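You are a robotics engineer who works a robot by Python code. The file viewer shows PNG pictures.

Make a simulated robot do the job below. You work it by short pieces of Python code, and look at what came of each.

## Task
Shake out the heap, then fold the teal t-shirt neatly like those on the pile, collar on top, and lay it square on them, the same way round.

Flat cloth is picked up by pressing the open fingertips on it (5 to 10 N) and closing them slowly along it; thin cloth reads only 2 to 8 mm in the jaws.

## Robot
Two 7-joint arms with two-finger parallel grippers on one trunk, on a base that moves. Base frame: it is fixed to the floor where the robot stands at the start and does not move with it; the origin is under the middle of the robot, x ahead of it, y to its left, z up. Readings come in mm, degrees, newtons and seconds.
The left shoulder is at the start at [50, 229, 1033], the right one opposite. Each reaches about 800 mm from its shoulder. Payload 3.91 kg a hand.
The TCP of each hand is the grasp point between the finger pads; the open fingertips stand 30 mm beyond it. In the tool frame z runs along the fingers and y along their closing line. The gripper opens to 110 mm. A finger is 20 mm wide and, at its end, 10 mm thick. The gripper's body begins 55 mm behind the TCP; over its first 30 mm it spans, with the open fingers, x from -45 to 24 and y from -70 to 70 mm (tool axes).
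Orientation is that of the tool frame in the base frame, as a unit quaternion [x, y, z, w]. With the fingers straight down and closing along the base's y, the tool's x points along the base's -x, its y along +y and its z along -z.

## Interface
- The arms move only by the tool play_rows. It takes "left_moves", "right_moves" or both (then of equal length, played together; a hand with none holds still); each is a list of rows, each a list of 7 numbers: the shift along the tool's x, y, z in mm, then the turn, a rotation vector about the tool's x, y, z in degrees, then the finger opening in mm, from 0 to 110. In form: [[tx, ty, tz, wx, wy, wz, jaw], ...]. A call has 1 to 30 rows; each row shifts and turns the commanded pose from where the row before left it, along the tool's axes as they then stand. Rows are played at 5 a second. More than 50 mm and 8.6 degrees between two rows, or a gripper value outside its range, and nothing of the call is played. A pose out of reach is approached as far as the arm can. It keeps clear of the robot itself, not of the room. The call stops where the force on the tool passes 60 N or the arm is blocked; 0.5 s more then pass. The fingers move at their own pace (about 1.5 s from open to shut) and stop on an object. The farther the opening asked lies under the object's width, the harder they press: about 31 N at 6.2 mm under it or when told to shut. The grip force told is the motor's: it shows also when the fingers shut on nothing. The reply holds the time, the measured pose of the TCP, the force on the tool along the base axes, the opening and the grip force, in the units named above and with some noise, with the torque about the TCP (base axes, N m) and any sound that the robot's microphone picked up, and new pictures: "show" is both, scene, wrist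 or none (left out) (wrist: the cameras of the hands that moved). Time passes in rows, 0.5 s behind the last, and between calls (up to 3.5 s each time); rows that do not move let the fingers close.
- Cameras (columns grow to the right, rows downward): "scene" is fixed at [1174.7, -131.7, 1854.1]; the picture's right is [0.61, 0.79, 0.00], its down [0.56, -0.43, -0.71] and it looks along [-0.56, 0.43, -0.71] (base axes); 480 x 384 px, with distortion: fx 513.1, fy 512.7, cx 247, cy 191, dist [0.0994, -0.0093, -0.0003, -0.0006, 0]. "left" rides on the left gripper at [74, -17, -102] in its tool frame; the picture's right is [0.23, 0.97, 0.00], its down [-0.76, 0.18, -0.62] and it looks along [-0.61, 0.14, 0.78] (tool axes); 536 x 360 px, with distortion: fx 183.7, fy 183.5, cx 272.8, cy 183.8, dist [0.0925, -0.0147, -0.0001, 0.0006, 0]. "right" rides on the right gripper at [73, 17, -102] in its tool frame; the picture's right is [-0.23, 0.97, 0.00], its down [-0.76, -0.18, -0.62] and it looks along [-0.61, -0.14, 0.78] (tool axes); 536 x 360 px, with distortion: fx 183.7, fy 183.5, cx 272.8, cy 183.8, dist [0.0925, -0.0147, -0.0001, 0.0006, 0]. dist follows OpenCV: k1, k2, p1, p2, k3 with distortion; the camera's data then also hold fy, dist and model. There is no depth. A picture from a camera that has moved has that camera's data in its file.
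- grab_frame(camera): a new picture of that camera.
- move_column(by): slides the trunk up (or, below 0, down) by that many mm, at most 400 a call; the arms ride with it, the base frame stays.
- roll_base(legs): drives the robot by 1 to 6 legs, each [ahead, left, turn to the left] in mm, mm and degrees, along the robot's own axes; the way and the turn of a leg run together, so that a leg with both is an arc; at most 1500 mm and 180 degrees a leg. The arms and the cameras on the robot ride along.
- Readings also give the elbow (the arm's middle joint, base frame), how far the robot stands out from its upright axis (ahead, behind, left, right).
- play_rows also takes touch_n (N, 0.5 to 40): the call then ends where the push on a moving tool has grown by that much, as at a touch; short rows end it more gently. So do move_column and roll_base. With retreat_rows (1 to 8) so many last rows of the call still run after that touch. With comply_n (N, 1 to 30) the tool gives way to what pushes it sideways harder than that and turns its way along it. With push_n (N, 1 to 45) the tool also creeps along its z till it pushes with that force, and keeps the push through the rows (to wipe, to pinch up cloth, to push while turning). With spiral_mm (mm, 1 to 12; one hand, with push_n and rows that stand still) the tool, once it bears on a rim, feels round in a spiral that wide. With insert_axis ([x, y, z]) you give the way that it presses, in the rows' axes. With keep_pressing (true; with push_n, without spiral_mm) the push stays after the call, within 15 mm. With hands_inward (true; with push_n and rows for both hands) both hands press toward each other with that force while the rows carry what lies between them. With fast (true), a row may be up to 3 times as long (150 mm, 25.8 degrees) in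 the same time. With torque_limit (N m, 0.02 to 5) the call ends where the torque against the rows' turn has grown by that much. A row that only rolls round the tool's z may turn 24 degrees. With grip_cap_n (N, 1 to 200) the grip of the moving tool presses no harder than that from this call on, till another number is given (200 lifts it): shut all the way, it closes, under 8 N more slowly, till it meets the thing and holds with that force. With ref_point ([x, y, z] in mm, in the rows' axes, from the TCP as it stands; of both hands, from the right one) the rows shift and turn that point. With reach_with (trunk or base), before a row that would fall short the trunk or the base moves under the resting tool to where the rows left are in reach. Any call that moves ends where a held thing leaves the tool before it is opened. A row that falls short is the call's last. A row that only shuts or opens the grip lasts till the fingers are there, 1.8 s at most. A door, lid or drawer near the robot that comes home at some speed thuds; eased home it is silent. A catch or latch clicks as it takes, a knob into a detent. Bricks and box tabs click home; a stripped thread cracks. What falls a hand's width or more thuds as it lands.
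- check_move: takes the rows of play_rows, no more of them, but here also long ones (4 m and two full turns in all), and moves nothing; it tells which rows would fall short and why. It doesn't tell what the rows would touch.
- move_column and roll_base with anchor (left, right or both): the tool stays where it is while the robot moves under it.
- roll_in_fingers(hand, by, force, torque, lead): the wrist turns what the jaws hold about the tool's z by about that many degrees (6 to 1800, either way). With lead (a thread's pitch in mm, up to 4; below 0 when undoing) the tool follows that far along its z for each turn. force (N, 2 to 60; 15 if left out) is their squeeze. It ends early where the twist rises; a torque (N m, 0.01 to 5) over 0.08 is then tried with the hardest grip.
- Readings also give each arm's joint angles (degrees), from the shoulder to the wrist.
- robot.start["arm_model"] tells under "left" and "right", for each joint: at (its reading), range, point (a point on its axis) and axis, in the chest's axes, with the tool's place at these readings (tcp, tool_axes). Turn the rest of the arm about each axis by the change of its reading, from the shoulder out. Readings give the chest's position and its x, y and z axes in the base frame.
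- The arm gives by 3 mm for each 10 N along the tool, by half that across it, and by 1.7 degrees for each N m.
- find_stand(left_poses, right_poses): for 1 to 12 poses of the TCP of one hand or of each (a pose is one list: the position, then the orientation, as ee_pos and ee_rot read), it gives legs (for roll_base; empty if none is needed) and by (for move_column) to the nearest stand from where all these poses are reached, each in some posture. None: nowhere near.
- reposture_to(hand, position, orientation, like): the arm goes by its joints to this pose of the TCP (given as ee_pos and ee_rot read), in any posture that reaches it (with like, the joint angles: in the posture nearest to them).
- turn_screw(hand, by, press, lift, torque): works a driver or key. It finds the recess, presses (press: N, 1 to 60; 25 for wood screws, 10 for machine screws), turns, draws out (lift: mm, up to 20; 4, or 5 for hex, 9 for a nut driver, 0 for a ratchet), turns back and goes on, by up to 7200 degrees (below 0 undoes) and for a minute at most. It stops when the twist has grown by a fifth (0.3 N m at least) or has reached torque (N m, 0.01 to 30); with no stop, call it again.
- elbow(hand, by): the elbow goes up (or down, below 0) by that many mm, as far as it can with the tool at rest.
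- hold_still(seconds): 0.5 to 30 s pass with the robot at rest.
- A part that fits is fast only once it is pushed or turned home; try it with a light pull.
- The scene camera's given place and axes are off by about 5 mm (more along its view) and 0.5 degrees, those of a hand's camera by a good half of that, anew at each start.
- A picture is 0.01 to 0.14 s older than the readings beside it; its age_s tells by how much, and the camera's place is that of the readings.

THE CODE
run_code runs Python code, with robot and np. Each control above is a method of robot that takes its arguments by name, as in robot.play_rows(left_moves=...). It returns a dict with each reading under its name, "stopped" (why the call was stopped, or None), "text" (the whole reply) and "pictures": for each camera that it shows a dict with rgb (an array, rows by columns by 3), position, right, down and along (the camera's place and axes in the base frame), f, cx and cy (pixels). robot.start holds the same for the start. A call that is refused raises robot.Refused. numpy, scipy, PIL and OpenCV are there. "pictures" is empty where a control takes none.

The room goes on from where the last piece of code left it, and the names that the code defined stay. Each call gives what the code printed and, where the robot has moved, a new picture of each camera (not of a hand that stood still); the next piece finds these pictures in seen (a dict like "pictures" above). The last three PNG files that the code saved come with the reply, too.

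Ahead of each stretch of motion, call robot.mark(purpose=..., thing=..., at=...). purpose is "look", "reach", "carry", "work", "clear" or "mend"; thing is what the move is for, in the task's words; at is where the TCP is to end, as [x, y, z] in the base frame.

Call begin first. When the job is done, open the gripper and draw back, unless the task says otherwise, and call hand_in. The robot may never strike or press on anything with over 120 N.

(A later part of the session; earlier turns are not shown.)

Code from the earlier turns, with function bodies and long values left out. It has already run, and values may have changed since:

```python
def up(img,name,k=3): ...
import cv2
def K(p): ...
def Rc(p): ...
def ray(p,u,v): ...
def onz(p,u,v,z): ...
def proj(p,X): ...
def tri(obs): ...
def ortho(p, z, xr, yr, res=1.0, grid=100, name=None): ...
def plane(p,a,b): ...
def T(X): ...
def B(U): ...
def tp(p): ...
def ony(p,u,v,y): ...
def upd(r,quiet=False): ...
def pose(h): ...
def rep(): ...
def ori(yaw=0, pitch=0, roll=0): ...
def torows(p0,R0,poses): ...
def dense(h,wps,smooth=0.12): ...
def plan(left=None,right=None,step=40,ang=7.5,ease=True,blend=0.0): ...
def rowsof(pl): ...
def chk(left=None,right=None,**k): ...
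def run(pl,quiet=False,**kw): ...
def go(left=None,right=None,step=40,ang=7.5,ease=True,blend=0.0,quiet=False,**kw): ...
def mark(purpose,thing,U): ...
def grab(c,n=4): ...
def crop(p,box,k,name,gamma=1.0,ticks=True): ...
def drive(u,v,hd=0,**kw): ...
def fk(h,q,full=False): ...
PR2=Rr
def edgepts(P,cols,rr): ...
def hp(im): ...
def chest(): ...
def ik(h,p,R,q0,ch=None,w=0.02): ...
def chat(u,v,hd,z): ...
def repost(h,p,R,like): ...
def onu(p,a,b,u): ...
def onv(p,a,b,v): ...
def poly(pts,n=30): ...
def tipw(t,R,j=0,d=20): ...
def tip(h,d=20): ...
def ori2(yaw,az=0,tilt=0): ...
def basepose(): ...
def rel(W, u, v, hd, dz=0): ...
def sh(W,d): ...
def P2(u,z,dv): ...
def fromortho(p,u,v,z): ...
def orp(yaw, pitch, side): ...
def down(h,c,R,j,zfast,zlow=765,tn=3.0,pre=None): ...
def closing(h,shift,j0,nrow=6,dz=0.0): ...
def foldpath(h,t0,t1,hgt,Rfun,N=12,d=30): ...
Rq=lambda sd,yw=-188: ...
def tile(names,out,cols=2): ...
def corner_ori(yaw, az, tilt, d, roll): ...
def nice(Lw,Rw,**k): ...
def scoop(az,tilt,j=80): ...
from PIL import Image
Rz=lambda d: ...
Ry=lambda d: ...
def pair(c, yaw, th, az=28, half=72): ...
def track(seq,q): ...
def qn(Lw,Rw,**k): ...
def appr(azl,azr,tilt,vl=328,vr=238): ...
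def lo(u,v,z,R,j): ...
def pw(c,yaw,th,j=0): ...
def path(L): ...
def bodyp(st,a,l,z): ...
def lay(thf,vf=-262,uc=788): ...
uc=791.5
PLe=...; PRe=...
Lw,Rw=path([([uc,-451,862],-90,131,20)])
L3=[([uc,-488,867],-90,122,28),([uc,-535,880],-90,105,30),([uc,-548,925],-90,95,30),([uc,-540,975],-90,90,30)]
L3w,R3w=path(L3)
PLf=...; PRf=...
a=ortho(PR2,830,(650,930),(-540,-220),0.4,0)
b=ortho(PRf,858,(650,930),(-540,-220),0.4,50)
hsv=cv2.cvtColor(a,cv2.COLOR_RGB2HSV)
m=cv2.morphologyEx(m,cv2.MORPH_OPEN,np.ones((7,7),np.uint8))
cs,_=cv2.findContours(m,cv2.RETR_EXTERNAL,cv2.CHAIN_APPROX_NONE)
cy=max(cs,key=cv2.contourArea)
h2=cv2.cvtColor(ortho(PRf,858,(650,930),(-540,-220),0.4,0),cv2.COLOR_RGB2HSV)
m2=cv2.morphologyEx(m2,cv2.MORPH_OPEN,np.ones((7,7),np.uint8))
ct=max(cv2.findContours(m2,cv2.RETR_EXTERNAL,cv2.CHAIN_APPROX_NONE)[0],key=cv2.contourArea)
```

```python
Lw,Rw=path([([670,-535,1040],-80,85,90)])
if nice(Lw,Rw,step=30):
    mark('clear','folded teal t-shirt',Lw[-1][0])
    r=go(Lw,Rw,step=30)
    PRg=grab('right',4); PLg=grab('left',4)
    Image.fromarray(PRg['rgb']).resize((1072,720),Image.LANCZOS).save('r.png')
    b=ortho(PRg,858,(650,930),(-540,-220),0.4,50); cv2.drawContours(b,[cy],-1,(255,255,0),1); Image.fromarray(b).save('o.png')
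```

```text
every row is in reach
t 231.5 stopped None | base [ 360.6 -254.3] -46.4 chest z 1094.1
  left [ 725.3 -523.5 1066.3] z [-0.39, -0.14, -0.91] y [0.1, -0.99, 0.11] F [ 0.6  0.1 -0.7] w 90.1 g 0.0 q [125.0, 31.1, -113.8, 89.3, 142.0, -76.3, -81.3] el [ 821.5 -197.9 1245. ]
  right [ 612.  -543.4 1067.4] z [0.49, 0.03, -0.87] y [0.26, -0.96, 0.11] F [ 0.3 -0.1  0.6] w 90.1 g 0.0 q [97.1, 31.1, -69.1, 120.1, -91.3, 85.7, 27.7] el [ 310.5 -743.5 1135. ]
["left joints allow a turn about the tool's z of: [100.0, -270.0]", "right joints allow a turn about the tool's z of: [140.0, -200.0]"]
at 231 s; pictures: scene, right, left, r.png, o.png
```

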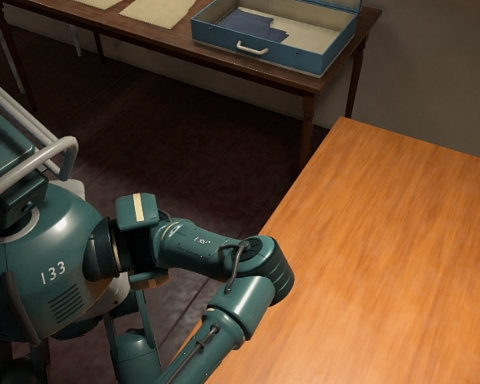

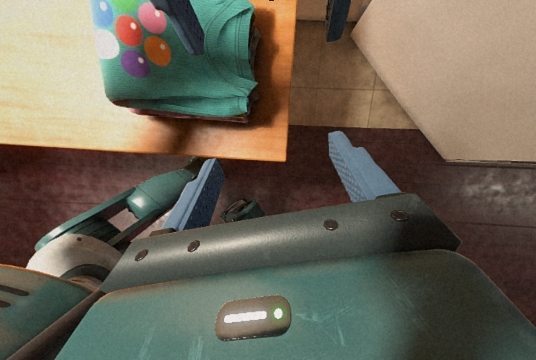

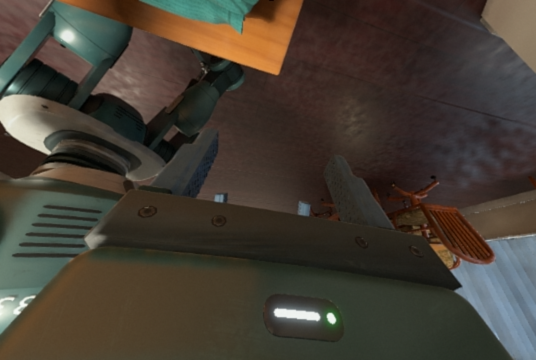

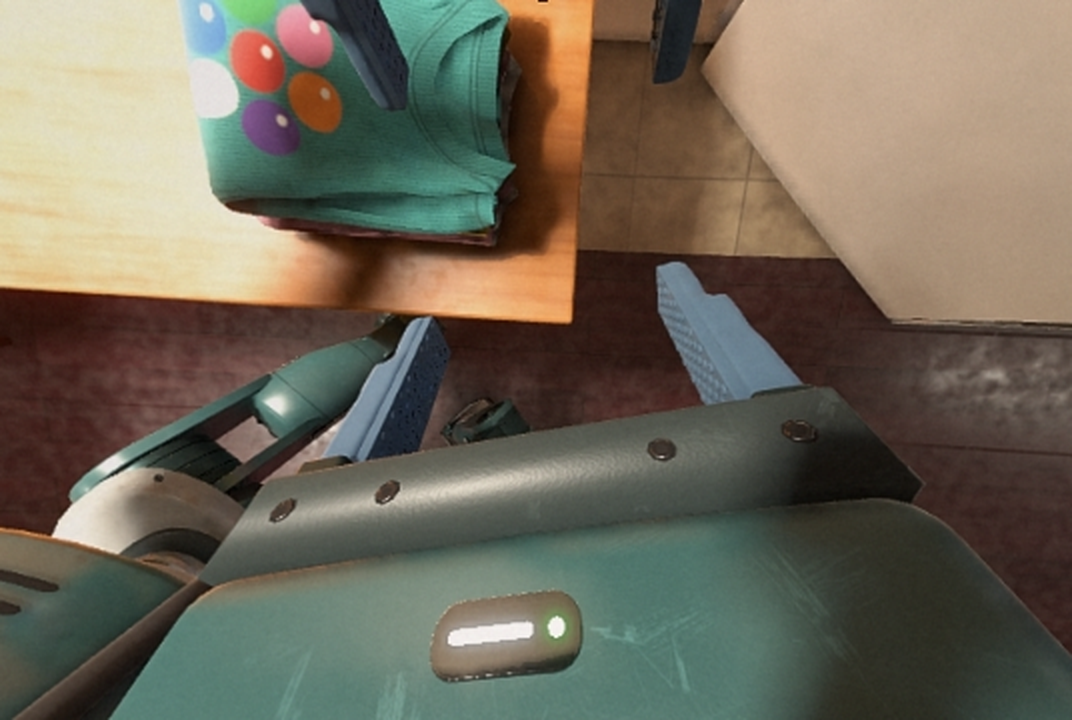

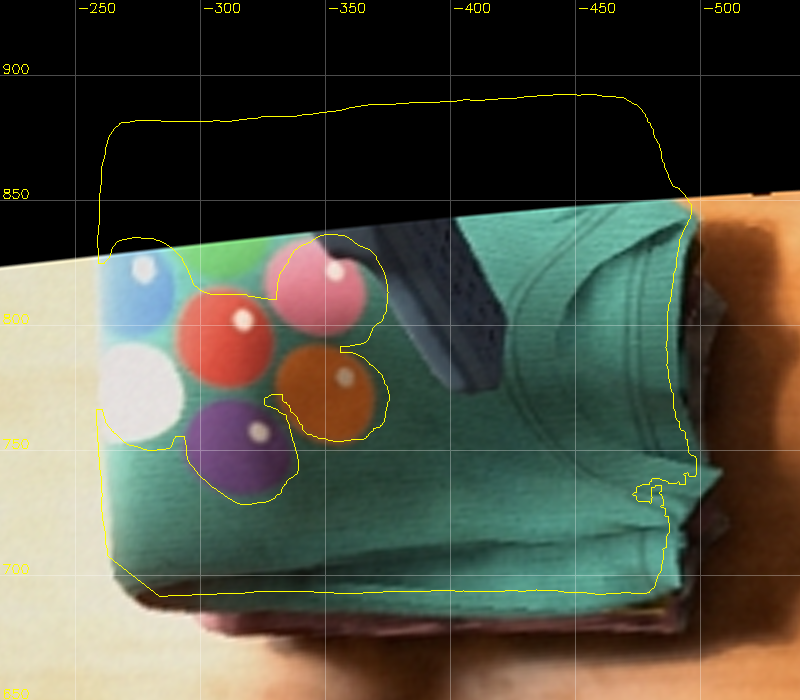

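Request:
hand_in()

```text
Handed in.
```

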